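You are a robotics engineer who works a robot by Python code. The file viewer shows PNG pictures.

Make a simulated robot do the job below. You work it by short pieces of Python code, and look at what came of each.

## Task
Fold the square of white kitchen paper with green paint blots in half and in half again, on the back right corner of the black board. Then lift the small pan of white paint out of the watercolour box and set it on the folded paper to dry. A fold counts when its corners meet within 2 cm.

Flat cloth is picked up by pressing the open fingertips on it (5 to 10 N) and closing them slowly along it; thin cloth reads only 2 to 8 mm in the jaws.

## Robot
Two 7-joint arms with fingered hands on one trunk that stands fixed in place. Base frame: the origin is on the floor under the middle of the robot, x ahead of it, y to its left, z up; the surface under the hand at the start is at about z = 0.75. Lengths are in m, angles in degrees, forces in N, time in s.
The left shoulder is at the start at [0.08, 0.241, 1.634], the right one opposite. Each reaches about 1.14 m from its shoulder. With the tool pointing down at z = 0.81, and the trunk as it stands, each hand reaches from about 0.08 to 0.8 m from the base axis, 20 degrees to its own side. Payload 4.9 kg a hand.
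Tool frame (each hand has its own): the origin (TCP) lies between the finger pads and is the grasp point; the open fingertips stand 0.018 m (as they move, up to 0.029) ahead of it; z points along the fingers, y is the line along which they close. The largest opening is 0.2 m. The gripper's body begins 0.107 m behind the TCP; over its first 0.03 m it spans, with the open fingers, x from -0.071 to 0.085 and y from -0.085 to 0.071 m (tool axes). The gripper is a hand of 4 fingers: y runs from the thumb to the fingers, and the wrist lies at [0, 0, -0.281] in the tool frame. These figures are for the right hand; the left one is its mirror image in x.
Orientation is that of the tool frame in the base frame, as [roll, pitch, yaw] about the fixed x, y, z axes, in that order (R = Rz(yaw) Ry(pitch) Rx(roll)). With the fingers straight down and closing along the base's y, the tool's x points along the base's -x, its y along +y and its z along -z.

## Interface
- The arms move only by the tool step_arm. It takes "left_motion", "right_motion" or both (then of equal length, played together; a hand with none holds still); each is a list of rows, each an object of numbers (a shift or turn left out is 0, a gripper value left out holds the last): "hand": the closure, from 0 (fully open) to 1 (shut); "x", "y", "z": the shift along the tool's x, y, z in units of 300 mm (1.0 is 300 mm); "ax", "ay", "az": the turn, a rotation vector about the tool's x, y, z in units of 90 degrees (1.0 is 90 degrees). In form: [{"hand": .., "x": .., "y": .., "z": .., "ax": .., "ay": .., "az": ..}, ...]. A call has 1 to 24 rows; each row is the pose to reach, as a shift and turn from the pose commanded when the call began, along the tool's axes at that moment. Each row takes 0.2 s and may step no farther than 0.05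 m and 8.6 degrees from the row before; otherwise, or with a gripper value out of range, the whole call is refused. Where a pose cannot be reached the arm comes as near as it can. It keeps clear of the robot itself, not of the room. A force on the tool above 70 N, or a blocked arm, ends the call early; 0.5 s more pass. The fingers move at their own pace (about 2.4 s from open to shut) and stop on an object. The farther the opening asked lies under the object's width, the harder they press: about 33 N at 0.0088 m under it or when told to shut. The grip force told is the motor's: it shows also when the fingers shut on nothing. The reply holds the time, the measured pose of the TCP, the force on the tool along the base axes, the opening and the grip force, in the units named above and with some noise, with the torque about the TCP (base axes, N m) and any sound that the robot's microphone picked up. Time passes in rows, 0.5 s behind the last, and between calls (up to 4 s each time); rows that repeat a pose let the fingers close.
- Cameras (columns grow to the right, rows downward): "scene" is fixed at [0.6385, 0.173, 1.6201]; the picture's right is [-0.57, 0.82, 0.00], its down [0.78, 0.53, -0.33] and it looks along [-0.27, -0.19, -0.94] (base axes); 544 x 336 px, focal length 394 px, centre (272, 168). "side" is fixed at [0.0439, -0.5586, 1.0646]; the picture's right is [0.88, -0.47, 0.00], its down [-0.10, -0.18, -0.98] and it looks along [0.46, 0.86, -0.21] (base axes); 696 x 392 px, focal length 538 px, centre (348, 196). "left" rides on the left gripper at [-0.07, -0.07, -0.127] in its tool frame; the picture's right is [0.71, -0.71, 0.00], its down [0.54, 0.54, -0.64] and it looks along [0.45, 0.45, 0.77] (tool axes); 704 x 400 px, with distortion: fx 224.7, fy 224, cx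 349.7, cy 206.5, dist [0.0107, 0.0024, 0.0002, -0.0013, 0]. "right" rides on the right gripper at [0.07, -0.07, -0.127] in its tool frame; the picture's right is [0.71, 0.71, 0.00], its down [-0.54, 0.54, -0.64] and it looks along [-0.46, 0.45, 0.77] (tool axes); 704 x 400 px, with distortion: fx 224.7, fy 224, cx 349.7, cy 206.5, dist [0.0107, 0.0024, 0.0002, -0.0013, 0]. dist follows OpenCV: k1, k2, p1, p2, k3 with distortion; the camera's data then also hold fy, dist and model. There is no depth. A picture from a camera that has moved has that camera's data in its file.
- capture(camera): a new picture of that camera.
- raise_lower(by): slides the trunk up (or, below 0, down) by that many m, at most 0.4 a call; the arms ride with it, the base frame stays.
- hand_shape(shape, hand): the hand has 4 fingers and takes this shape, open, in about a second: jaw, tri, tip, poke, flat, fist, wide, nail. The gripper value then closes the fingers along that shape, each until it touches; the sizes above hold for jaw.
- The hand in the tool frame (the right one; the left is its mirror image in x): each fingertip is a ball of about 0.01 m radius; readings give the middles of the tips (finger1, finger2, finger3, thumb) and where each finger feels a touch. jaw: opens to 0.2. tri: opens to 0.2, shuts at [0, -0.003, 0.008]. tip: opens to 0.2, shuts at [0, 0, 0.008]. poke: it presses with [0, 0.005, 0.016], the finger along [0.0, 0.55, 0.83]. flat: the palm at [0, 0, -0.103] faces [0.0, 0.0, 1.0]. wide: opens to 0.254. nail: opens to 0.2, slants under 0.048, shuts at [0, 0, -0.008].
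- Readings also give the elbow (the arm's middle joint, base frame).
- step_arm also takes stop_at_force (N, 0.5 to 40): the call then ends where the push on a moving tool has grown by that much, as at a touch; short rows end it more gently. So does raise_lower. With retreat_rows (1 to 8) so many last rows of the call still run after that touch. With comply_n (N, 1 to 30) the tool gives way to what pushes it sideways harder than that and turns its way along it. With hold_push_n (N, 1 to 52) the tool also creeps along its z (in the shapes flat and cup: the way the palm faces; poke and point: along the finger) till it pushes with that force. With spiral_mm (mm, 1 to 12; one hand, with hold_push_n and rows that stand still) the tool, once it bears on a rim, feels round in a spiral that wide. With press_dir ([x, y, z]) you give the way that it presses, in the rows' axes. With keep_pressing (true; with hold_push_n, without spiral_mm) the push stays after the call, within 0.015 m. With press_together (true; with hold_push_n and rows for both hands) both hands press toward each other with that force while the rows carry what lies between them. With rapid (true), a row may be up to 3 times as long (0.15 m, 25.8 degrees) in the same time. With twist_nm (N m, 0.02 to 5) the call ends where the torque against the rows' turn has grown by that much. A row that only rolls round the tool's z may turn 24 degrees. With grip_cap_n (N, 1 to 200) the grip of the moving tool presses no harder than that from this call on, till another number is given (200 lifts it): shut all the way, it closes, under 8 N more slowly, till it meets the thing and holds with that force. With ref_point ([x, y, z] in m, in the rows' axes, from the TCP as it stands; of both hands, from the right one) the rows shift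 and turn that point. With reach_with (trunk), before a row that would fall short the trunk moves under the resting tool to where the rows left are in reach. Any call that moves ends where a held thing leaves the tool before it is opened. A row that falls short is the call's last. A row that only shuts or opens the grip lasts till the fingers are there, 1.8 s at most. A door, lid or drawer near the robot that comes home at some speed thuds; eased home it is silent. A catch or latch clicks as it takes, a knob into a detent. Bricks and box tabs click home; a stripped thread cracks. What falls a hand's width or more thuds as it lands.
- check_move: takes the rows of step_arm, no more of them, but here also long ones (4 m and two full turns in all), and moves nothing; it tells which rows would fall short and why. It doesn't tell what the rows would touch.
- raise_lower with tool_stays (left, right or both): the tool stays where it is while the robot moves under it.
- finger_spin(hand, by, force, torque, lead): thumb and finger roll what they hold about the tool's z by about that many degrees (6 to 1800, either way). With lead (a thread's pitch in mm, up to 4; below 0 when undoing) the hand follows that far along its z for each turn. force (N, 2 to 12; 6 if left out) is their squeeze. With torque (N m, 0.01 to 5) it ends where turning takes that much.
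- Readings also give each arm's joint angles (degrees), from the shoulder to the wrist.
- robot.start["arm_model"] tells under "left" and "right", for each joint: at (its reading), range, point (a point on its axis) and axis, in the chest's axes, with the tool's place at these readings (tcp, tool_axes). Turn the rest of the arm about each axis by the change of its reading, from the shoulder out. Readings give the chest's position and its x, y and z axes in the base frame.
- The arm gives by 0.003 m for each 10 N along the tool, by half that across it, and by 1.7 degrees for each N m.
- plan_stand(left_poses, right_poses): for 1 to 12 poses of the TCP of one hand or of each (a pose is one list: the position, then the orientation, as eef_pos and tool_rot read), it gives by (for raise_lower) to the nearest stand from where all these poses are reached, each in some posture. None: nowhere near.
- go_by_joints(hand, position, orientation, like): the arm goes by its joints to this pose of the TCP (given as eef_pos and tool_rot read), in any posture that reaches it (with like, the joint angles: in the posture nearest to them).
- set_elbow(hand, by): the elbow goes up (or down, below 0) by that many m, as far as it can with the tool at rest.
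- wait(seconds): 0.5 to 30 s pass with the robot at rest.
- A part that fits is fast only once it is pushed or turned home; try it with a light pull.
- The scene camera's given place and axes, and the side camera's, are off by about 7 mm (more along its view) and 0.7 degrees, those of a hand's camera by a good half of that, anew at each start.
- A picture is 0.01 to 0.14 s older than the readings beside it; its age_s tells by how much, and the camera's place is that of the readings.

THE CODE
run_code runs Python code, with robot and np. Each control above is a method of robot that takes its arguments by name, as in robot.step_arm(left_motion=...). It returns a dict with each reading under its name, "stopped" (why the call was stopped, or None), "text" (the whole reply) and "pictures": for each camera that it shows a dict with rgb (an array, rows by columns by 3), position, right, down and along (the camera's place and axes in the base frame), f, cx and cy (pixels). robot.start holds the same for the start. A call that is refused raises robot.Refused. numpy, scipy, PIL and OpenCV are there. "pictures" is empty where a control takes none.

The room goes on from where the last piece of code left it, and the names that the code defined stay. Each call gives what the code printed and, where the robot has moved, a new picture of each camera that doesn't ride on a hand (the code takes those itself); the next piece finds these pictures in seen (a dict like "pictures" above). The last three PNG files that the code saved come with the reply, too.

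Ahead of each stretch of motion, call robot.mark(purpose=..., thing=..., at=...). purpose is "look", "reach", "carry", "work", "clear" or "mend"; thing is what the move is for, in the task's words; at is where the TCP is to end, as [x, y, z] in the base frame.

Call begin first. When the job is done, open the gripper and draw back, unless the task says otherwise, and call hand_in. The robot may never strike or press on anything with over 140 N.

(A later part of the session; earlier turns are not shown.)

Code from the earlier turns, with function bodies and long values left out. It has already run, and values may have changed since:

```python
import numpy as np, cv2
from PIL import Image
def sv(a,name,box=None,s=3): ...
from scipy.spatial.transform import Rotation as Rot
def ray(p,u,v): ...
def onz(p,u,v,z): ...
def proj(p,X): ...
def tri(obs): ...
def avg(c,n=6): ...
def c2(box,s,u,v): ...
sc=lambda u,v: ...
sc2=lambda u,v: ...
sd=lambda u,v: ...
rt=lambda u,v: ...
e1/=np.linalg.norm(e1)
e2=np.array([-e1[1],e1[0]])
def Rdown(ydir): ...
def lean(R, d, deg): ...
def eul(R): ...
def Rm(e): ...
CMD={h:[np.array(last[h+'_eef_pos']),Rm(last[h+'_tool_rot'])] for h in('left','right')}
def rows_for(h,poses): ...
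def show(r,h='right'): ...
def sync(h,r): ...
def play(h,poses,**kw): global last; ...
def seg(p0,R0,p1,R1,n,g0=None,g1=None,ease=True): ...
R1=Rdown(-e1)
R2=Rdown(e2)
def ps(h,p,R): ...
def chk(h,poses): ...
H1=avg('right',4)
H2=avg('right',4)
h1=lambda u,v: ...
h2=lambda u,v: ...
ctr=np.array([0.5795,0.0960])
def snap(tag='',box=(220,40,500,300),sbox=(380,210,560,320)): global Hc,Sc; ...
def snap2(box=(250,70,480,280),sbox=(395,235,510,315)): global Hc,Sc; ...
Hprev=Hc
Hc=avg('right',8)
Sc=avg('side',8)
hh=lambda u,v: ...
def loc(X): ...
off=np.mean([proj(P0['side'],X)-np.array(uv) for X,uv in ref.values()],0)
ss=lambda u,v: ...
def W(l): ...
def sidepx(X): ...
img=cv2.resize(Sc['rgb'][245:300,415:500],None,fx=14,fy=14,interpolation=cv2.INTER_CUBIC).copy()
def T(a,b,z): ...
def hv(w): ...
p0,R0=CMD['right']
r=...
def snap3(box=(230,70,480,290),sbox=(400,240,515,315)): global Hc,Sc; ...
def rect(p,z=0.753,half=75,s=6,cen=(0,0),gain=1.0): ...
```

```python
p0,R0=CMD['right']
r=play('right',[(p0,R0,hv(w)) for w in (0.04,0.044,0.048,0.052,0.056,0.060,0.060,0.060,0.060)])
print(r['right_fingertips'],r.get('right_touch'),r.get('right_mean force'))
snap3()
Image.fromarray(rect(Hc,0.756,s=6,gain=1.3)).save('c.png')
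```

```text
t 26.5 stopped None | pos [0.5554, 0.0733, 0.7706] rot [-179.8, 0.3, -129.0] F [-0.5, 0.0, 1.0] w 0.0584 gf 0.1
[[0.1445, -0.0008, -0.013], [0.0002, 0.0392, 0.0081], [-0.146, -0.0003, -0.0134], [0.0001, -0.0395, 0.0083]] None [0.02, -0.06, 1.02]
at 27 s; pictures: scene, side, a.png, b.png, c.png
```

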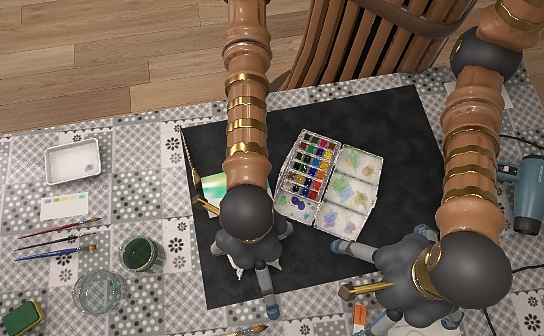

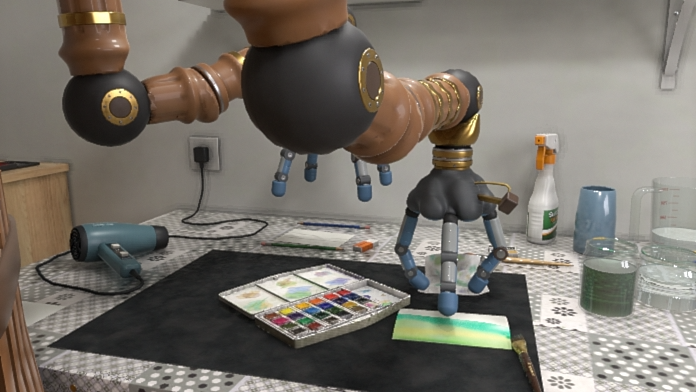

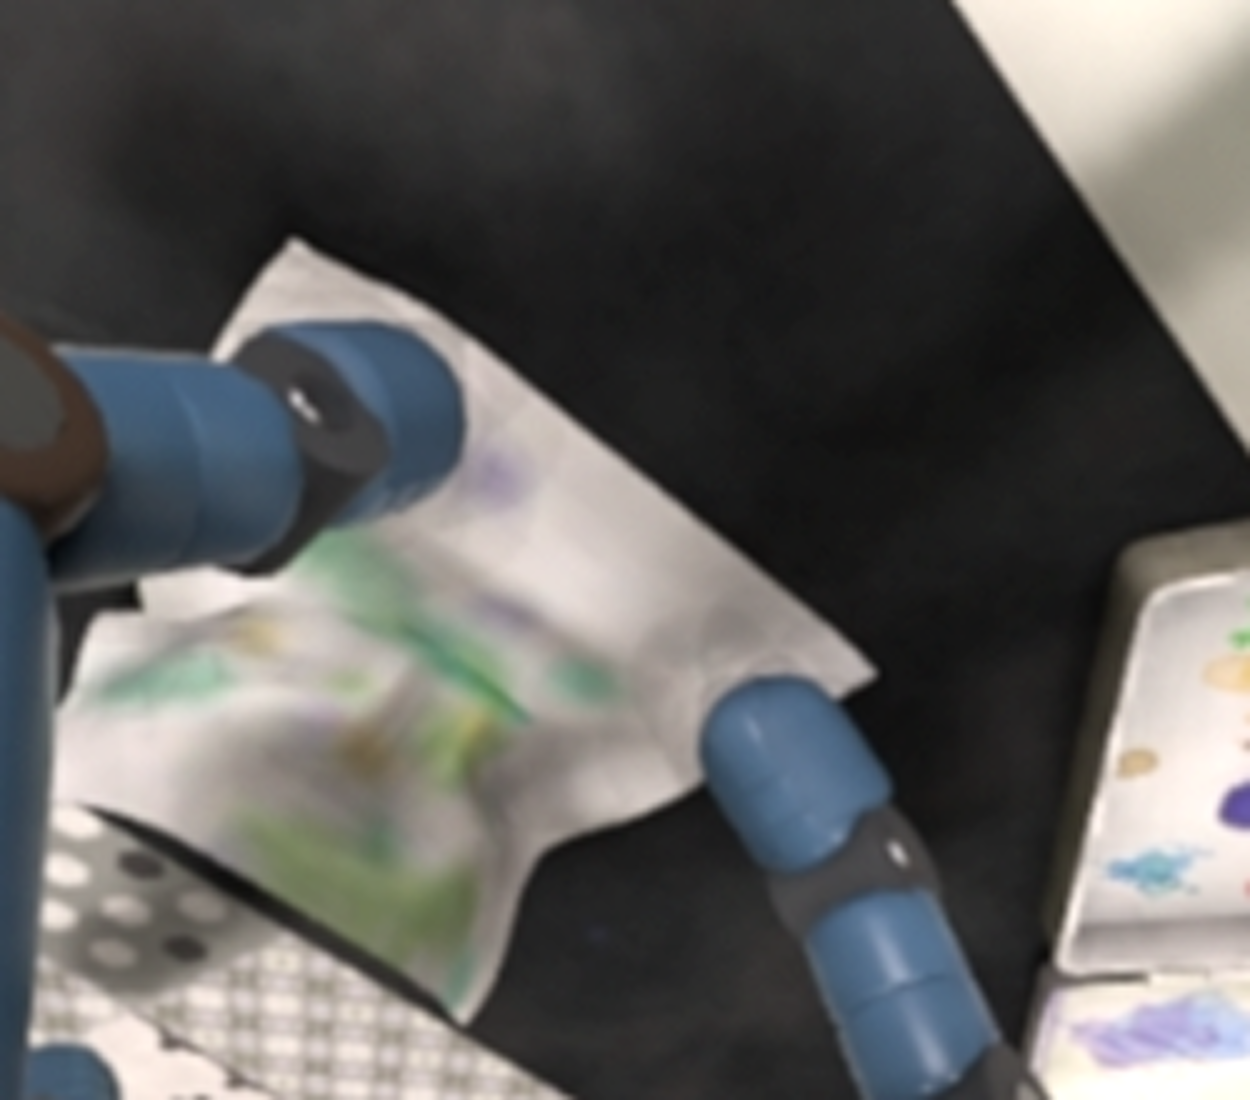

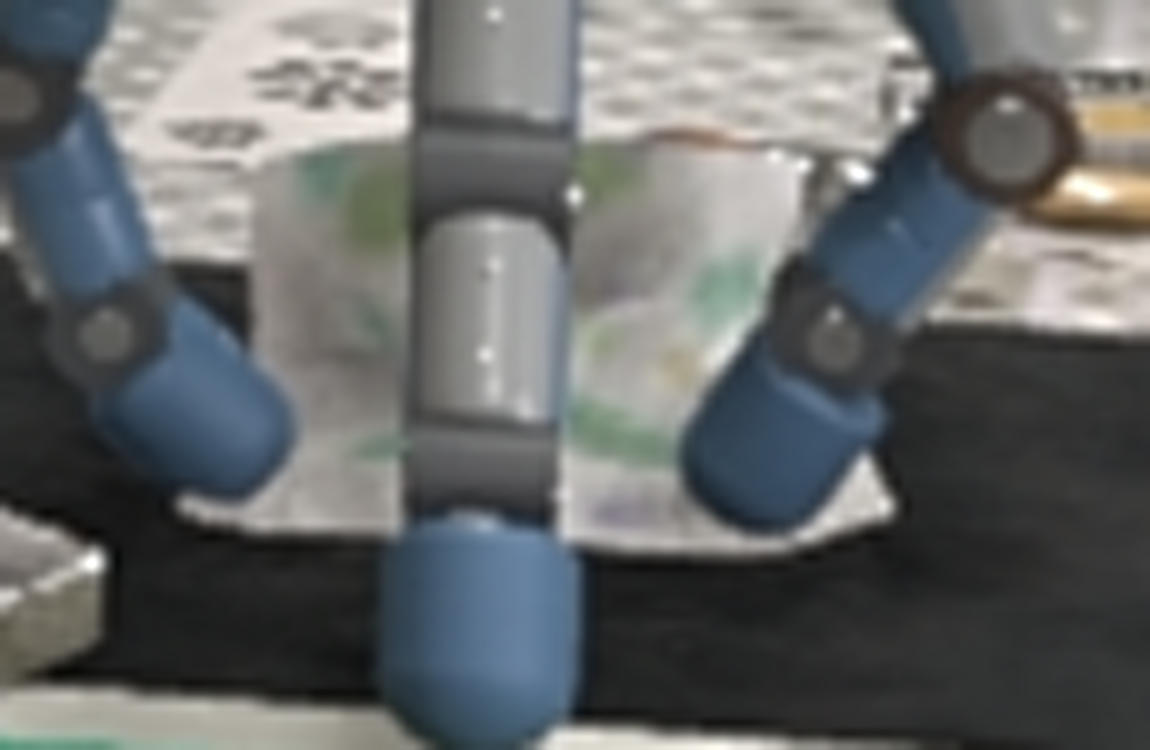

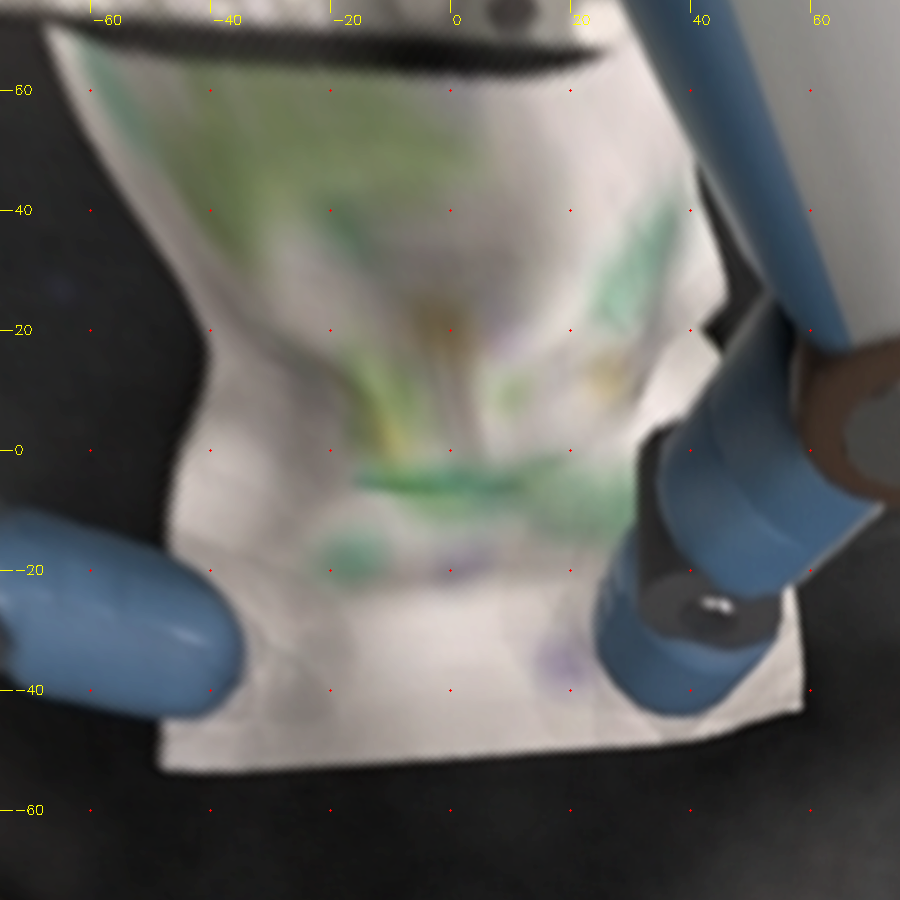

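```python
robot.mark(purpose='mend',thing='square of white kitchen paper (draw out the tuck in its middle)',at=[float(x) for x in T(0,0,0.771)])
p0,R0=CMD['right']
Ra=Rot.from_rotvec([0,0,np.radians(-6)]).as_matrix()@R1
path=seg(p0,R0,T(-5,-33,0.80),R1,2,ease=False)+seg(T(-5,-33,0.80),R1,T(-4,-28,0.822),Ra,2,ease=False)+seg(T(-4,-28,0.822),Ra,T(0,-5,0.825),R2,11,hv(0.06),hv(0.04),ease=False)
r=play('right',path)
snap3(box=(230,40,480,260))
Image.fromarray(rect(Hc,0.758,s=6,gain=1.3)).save('c.png')
```

```text
t 30.1 stopped None | pos [0.5776, 0.0926, 0.8238] rot [179.8, 0.1, 140.9] F [-0.4, 0.6, -0.5] w 0.0407 gf 0.1
at 30 s; pictures: scene, side, a.png, b.png, c.png
```

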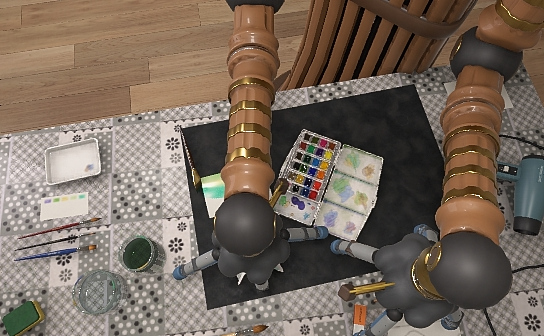

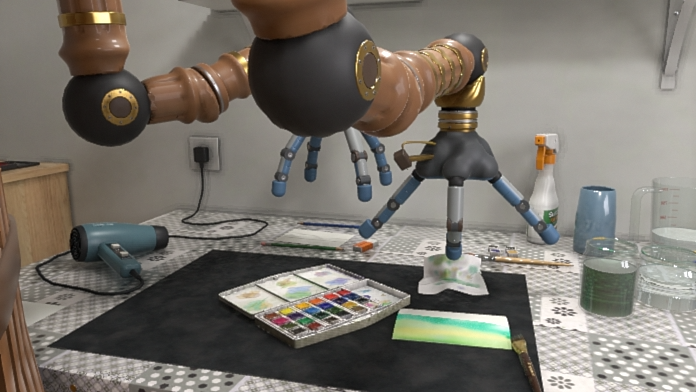

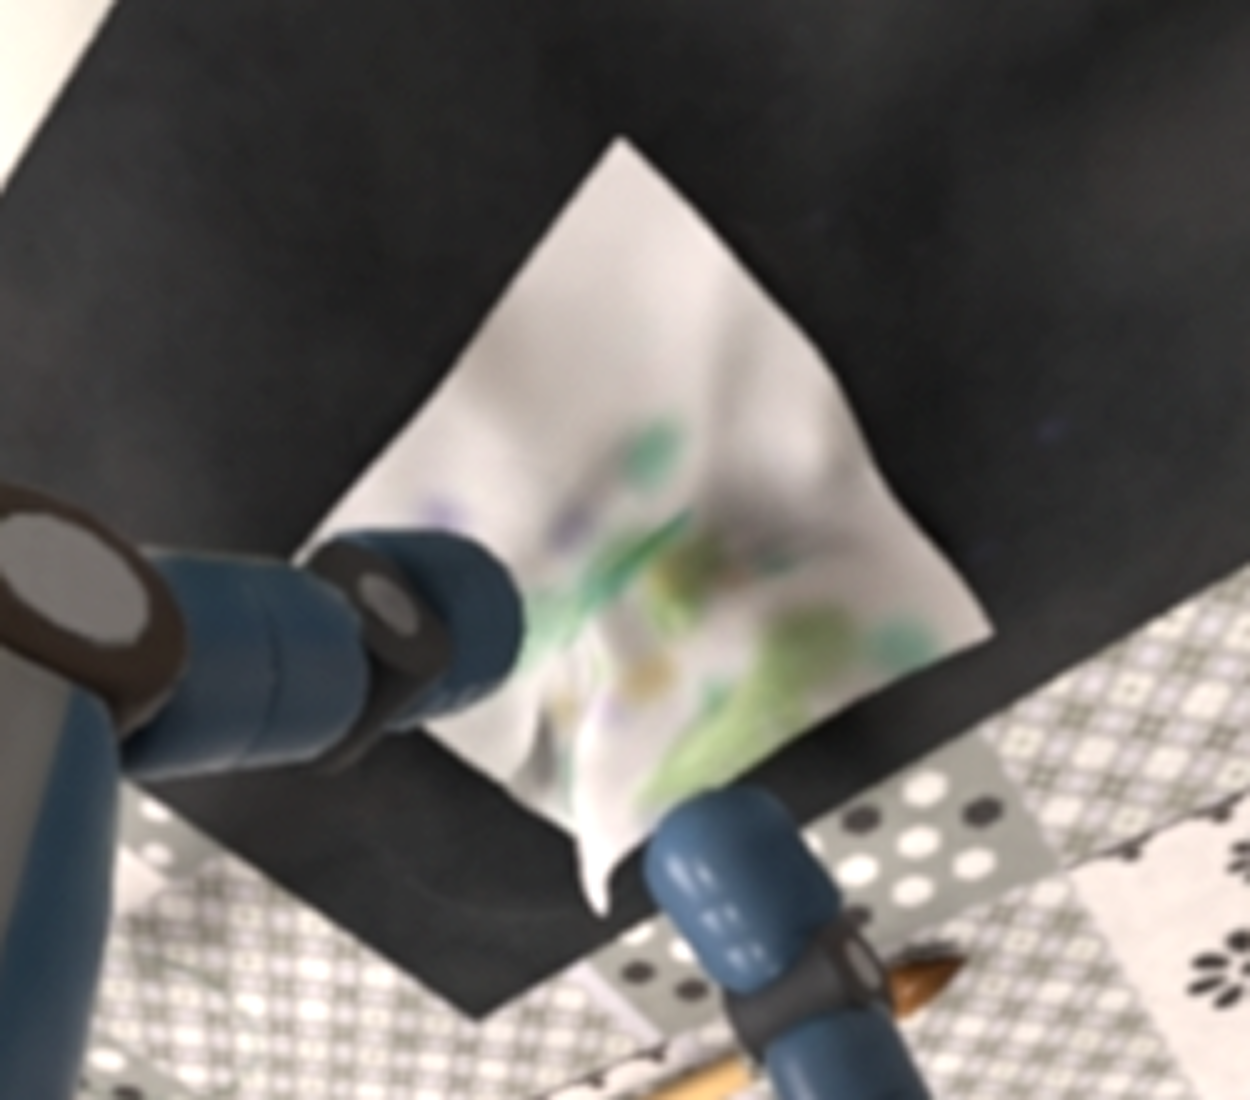

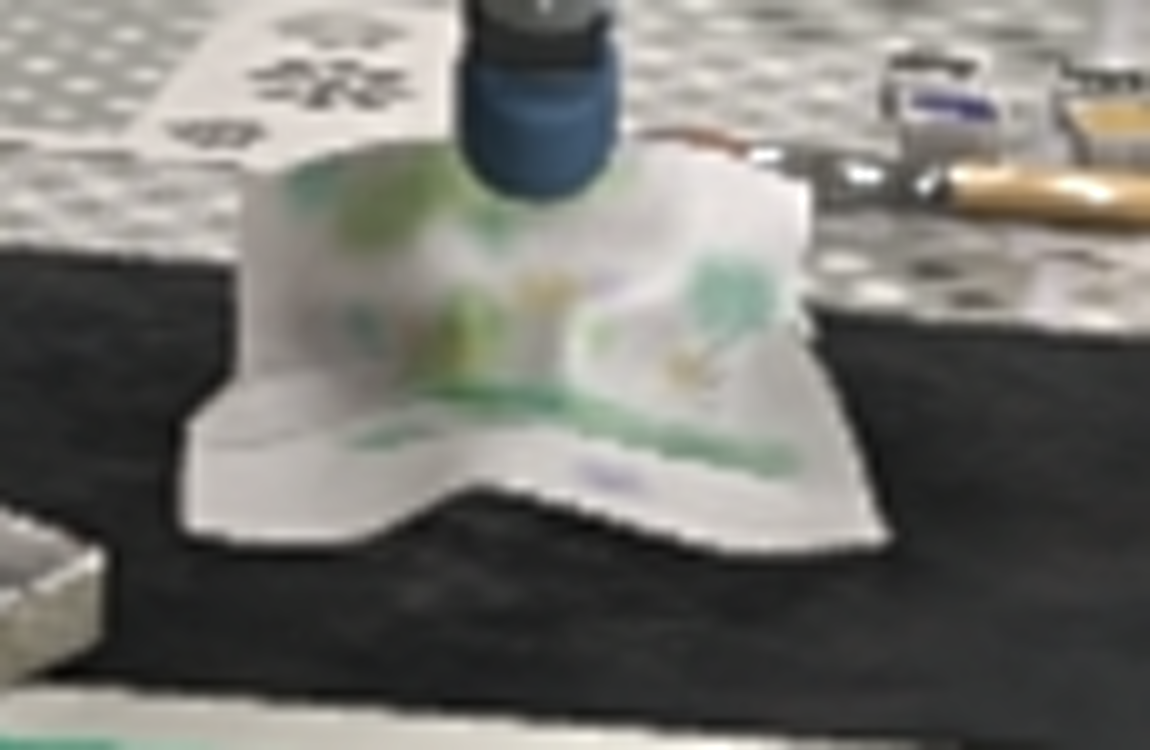

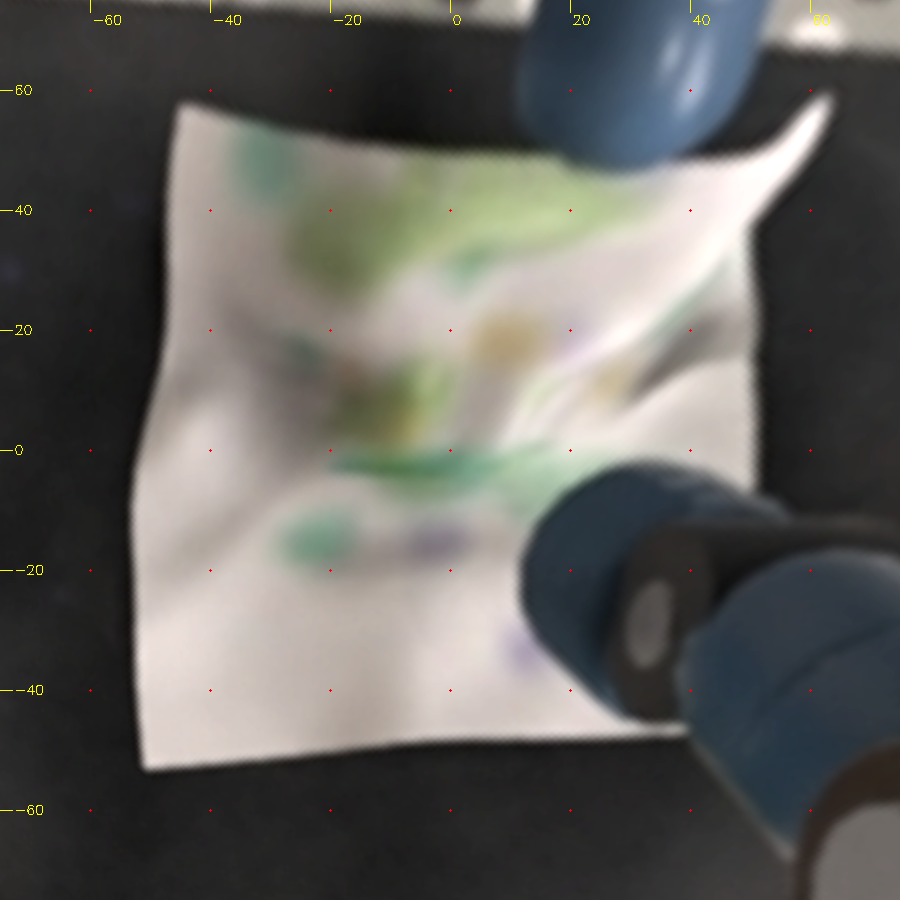

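```python
hh=lambda u,v:(Hc,*c2((230,40),5,u,v)); ss=lambda u,v:(Sc,*(np.array(c2((400,240),10,u,v))+off))
flat={'B':(-55,-55),'C':(-55,55),'D':(55,55),'teal':(-23,-18),'bigp':(13,-39),'yg':(-10,19),'ochre':(4,27),'gl':(-18,4),'och2':(32,17),'dot':(-30,24),'tealC':(-38,50),'dot2':(-5,39)}
X={}
for k,o in {'B':[hh(620,135),ss(185,535)],'C':[hh(995,632),ss(240,170)],'D':[hh(603,915),ss(810,185)],'teal':[hh(655,452),ss(385,440)],'bigp':[hh(440,512),ss(610,477)],'yg':[hh(685,575),ss(450,340)],'ochre':[hh(645,680),ss(545,292)],'gl':[hh(690,515),ss(410,380)],'och2':[hh(562,707),ss(688,368)],'dot':[hh(780,558),ss(365,325)],'tealC':[hh(905,645),ss(310,185)],'dot2':[hh(718,695),ss(485,228)]}.items():
    x,e=tri(o);X[k]=loc(x);print(k,flat[k],X[k].round(1),e)
for a,b in [('teal','yg'),('teal','dot'),('bigp','ochre'),('bigp','och2'),('B','C'),('C','D'),('teal','bigp'),('yg','dot2'),('yg','ochre'),('yg','och2'),('gl','teal'),('gl','yg'),('bigp','dot2')]:
    print(a,b,round(np.linalg.norm(X[a]-X[b]),1),round(np.linalg.norm(np.subtract(flat[a],flat[b])),1))
```

```text
B (-55, -55) [-49.7 -52.3  -1.7] [0.0008, 0.0008]
C (-55, 55) [-47.6  42.4  27.6] [0.0004, 0.0004]
D (55, 55) [46.8 41.8 30.6] [0.0009, 0.0009]
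teal (-23, -18) [-20.7 -13.6   1.5] [0.001, 0.001]
bigp (13, -39) [ 14.2 -33.8   5.1] [0.0015, 0.0015]
yg (-10, 19) [-11.5   3.3  12.9] [0.0013, 0.0013]
ochre (4, 27) [ 4.6 10.6 20.2] [0.0, 0.0]
gl (-18, 4) [-18.   -2.6   7.6] [0.0017, 0.0017]
och2 (32, 17) [27.   9.6  8.4] [0.0012, 0.0012]
dot (-30, 24) [-25.5  13.5  11.1] [0.0012, 0.0012]
tealC (-38, 50) [-35.3  32.9  28.7] [0.0004, 0.0004]
dot2 (-5, 39) [-5.6 18.4 27.9] [0.0002, 0.0002]
teal yg 22.4 39.2
teal dot 29.2 42.6
bigp ochre 47.8 66.6
bigp och2 45.4 59.1
B C 99.1 110.0
C D 94.5 110.0
teal bigp 40.4 41.7
yg dot2 22.0 20.6
yg ochre 19.1 16.1
yg och2 39.3 42.0
gl teal 12.9 22.6
gl yg 10.2 17.0
bigp dot2 60.3 80.0
at 30 s; pictures: none, as the robot has not moved
```

```python
def two(a,f,t,zc,R=R2): # finger at e2=f, thumb at e2=t, ball centre height zc (mm)
    return (T(a,(f+t)/2,0.752+zc/1000+0.008),R,hv((f-t-20)/1000))
path=[two(-3,15,-40,55),two(-4,13,-38,45),two(-4,13,-38,37),two(-4,19,-36,31),two(-4,25,-34,23),two(-4,29,-34,15),two(-4,29,-34,12),two(-4,29,-34,10.7),two(-4,29,-34,10.7)]
r=play('right',path)
print(r['right_fingertips'],r.get('right_touch'),r.get('right_mean force'))
snap3(box=(230,70,480,290))
Image.fromarray(rect(Hc,0.756,s=6,gain=1.2)).save('c.png')
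```

```text
t 32.3 stopped None | pos [0.5743, 0.095, 0.7716] rot [179.8, 0.2, 141.1] F [-0.3, -1.5, 1.5] w 0.0425 gf 0.1
[[0.146, 0.0008, -0.0133], [-0.0001, 0.0312, 0.0084], [-0.1452, -0.0003, -0.0131], [0.0002, -0.0308, 0.0077]] None None
at 32 s; pictures: scene, side, a.png, b.png, c.png
```

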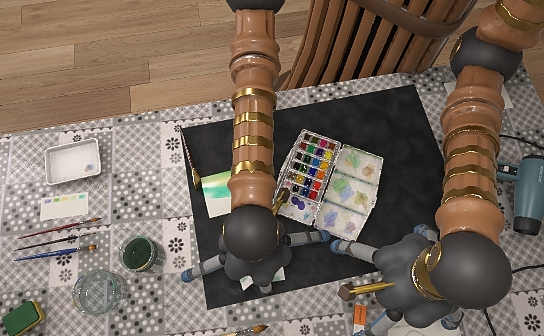

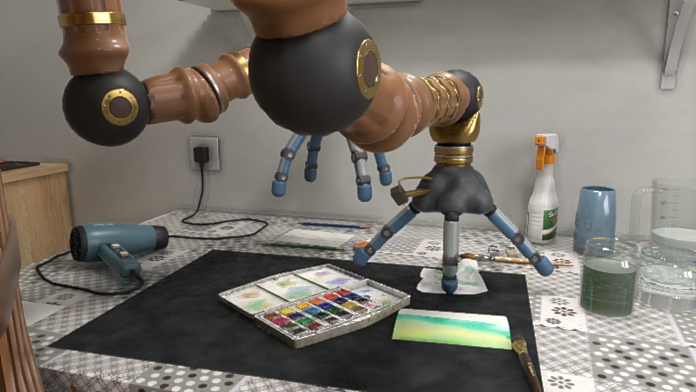

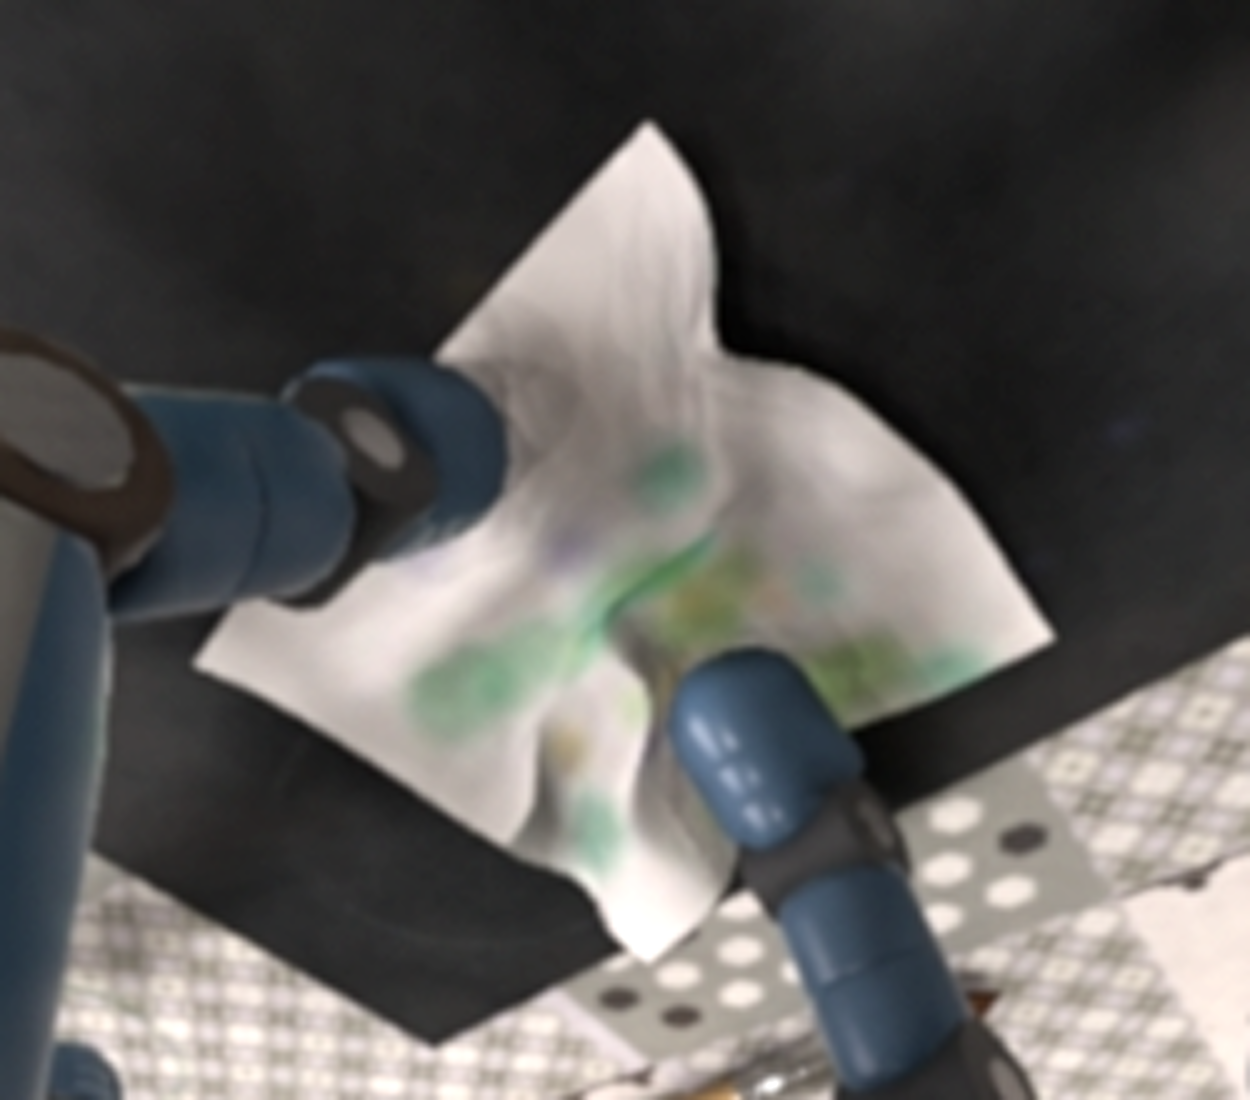

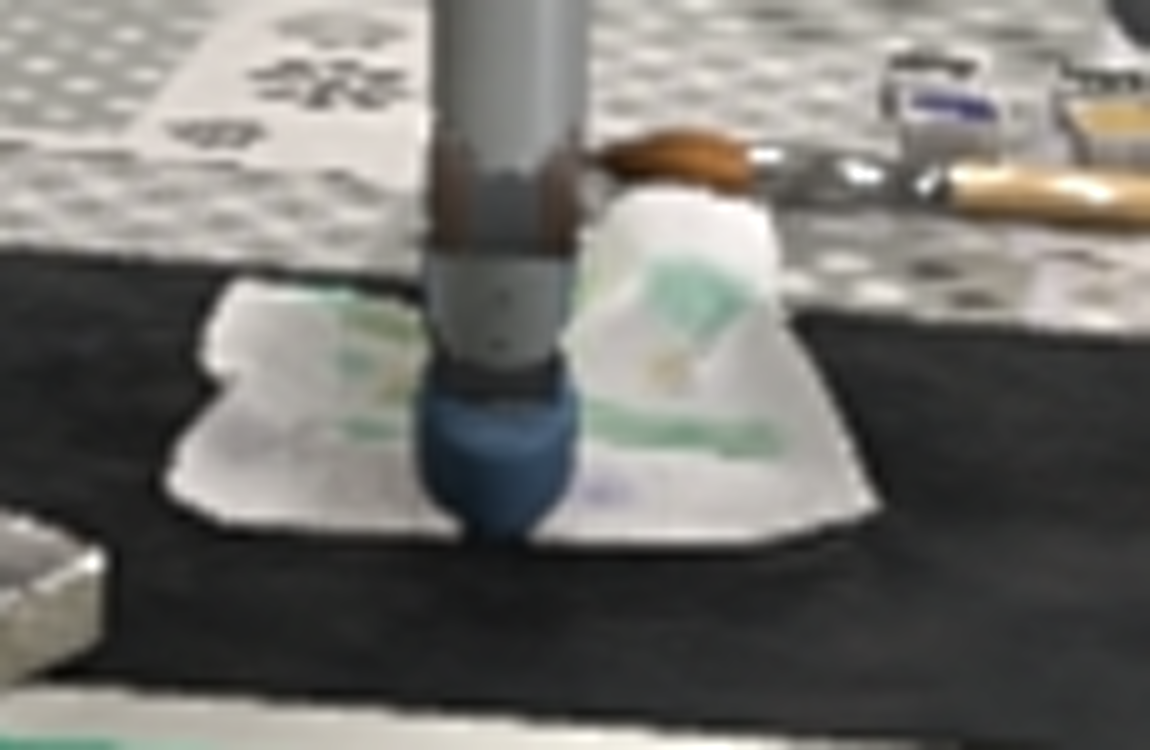

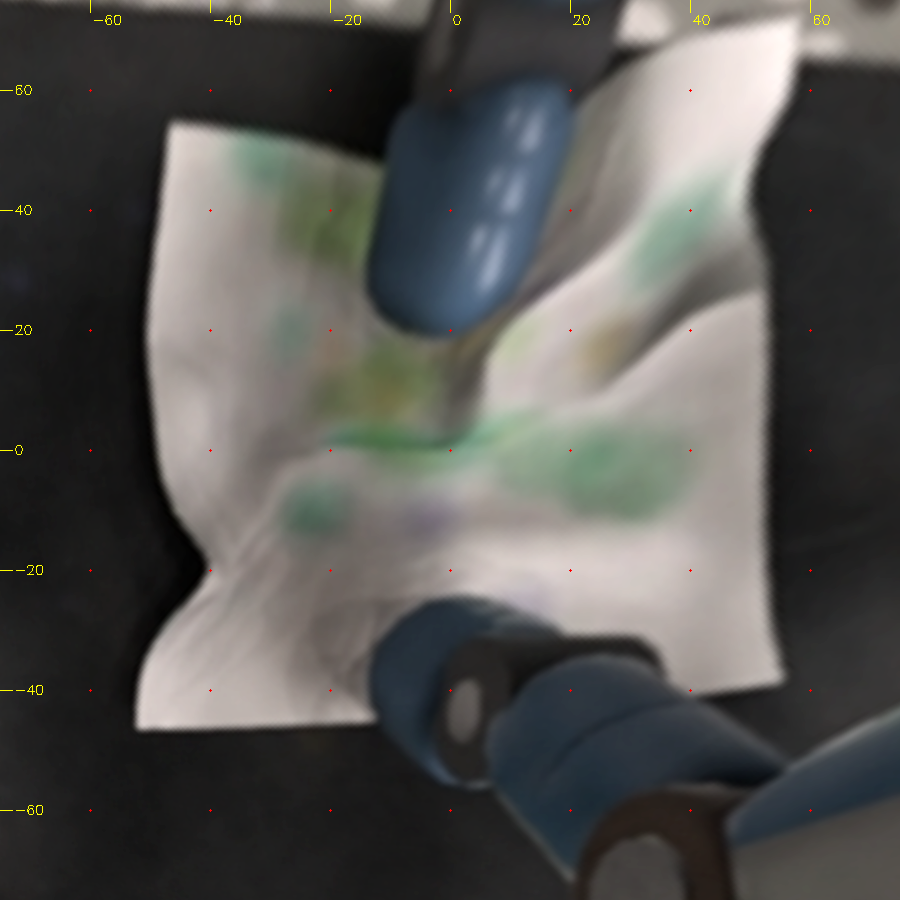

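```python
p0,R0=CMD['right']
r=play('right',[(p0,R0,hv(w)) for w in (0.047,0.051,0.055,0.059,0.063,0.066,0.066,0.066,0.066)])
print(r['right_fingertips'],r.get('right_touch'),r.get('right_mean force'))
snap3(box=(230,70,480,290))
Image.fromarray(rect(Hc,0.756,s=6,gain=1.2)).save('c.png')
```

```text
t 35.2 stopped None | pos [0.5745, 0.0955, 0.7711] rot [179.8, 0.2, 141.1] F [-0.4, -0.2, 1.4] w 0.0676 gf 0.0
[[0.146, 0.0008, -0.0133], [-0.0006, 0.0408, 0.0081], [-0.1438, 0.0006, -0.0105], [0.0005, -0.044, 0.0079]] None [0.16, 0.14, 1.51]
at 35 s; pictures: scene, side, a.png, b.png, c.png
```

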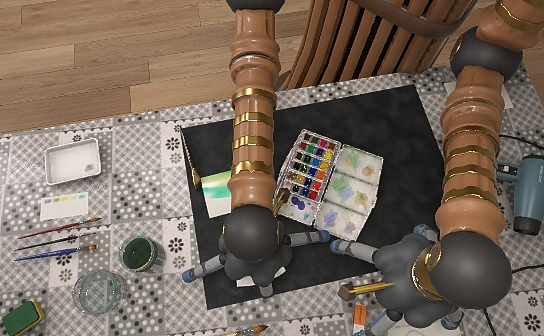

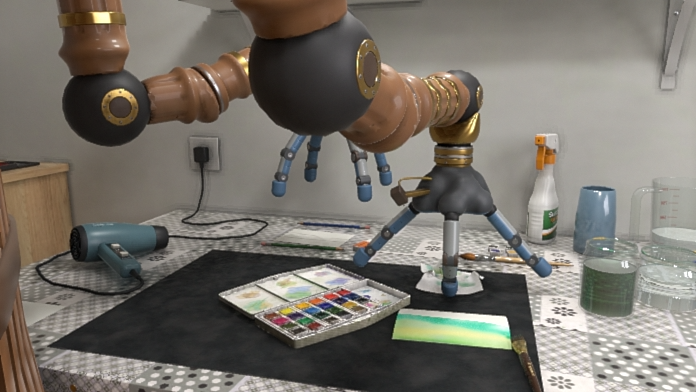

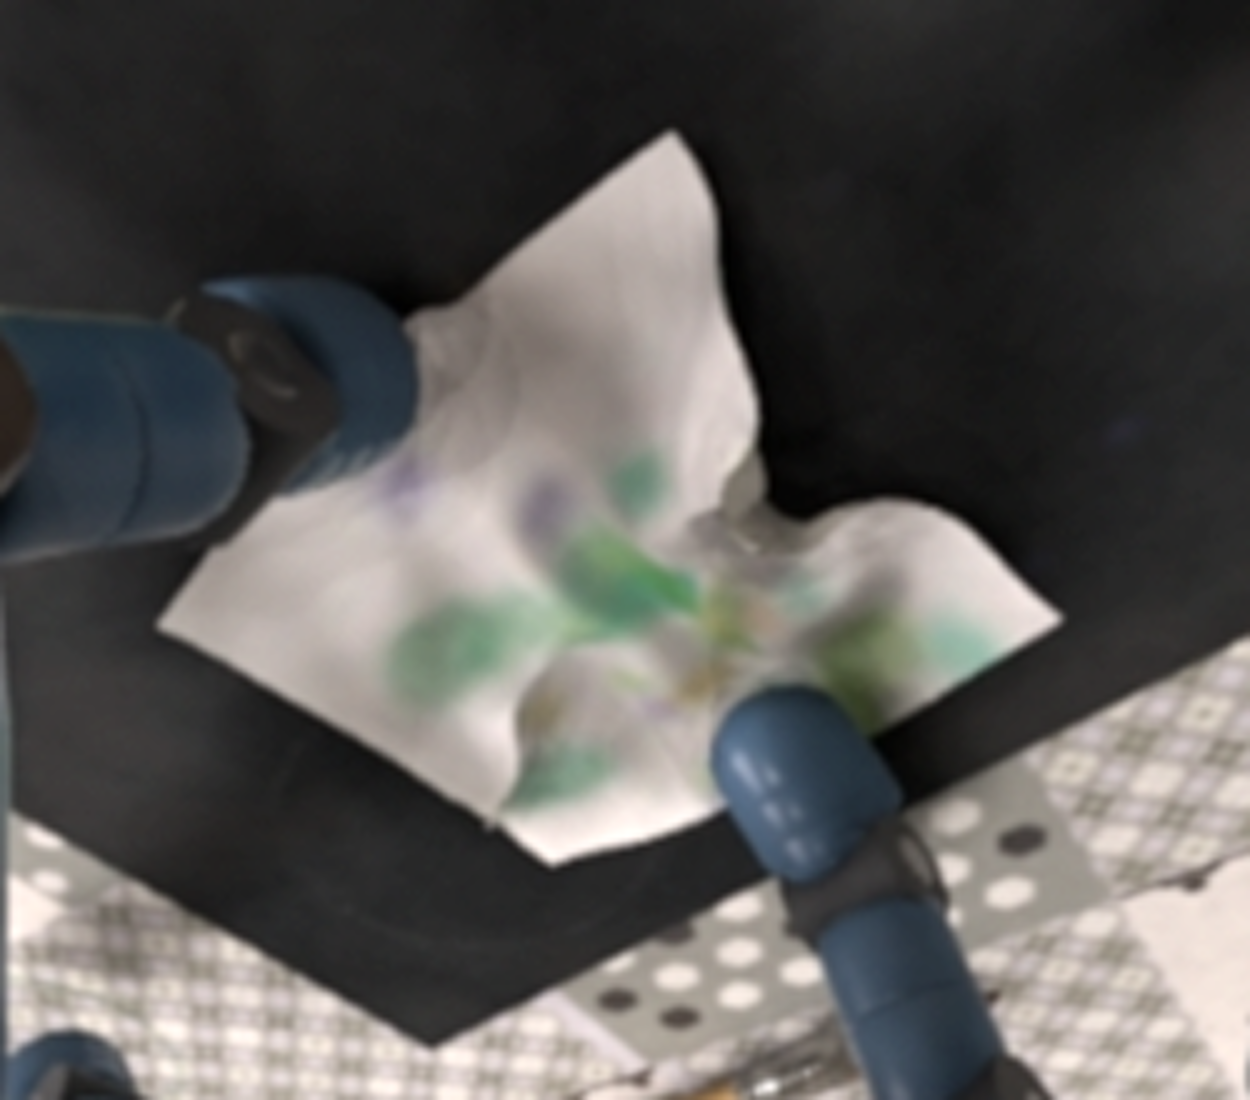

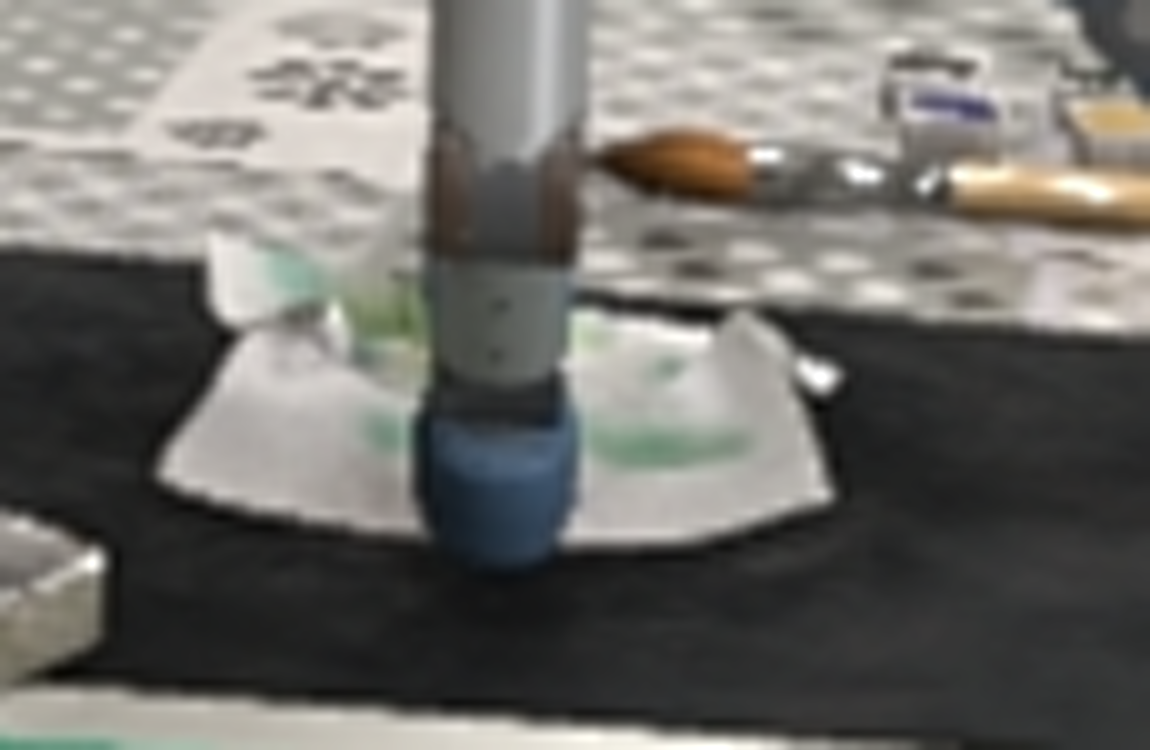

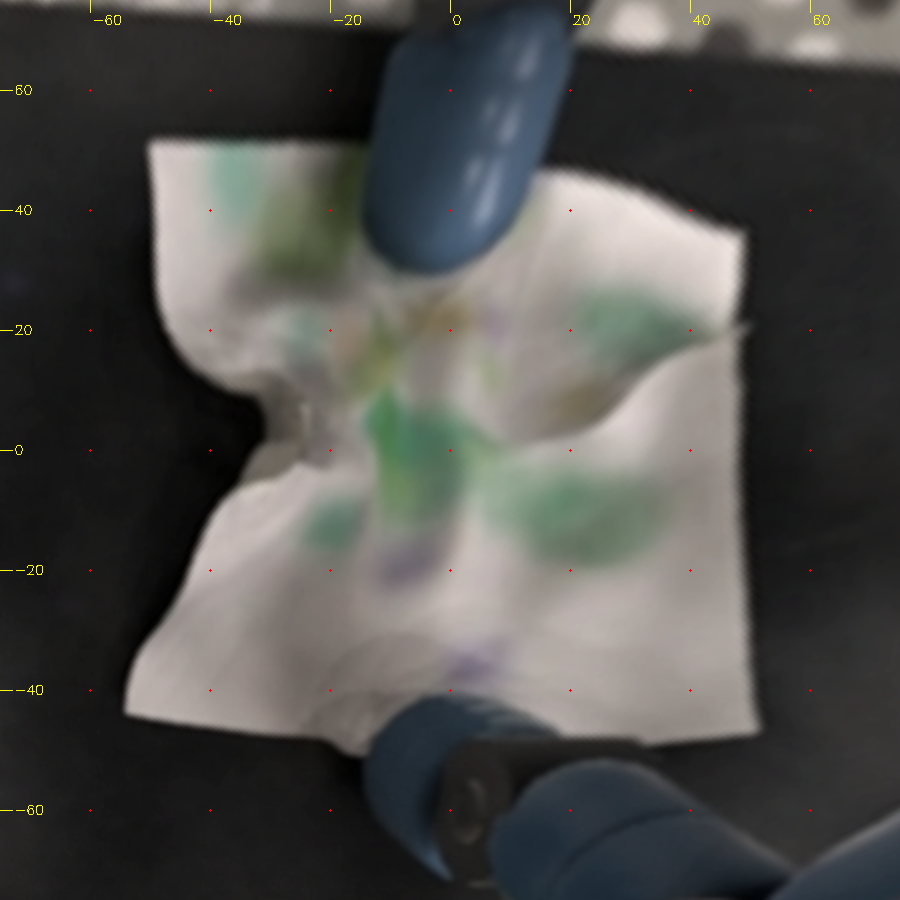

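```python
p0,R0=CMD['right']
r=play('right',seg(p0,R0,T(-2,-2,0.83),R2,4))
snap3(box=(230,40,480,260))
Image.fromarray(rect(Hc,0.756,s=6,gain=1.2)).save('c.png')
```

```text
t 36.7 stopped None | pos [0.5765, 0.0948, 0.8297] rot [179.7, 0.2, 141.1] F [0.0, -0.1, 0.1] w 0.0651 gf 0.0
at 37 s; pictures: scene, side, a.png, b.png, c.png
```

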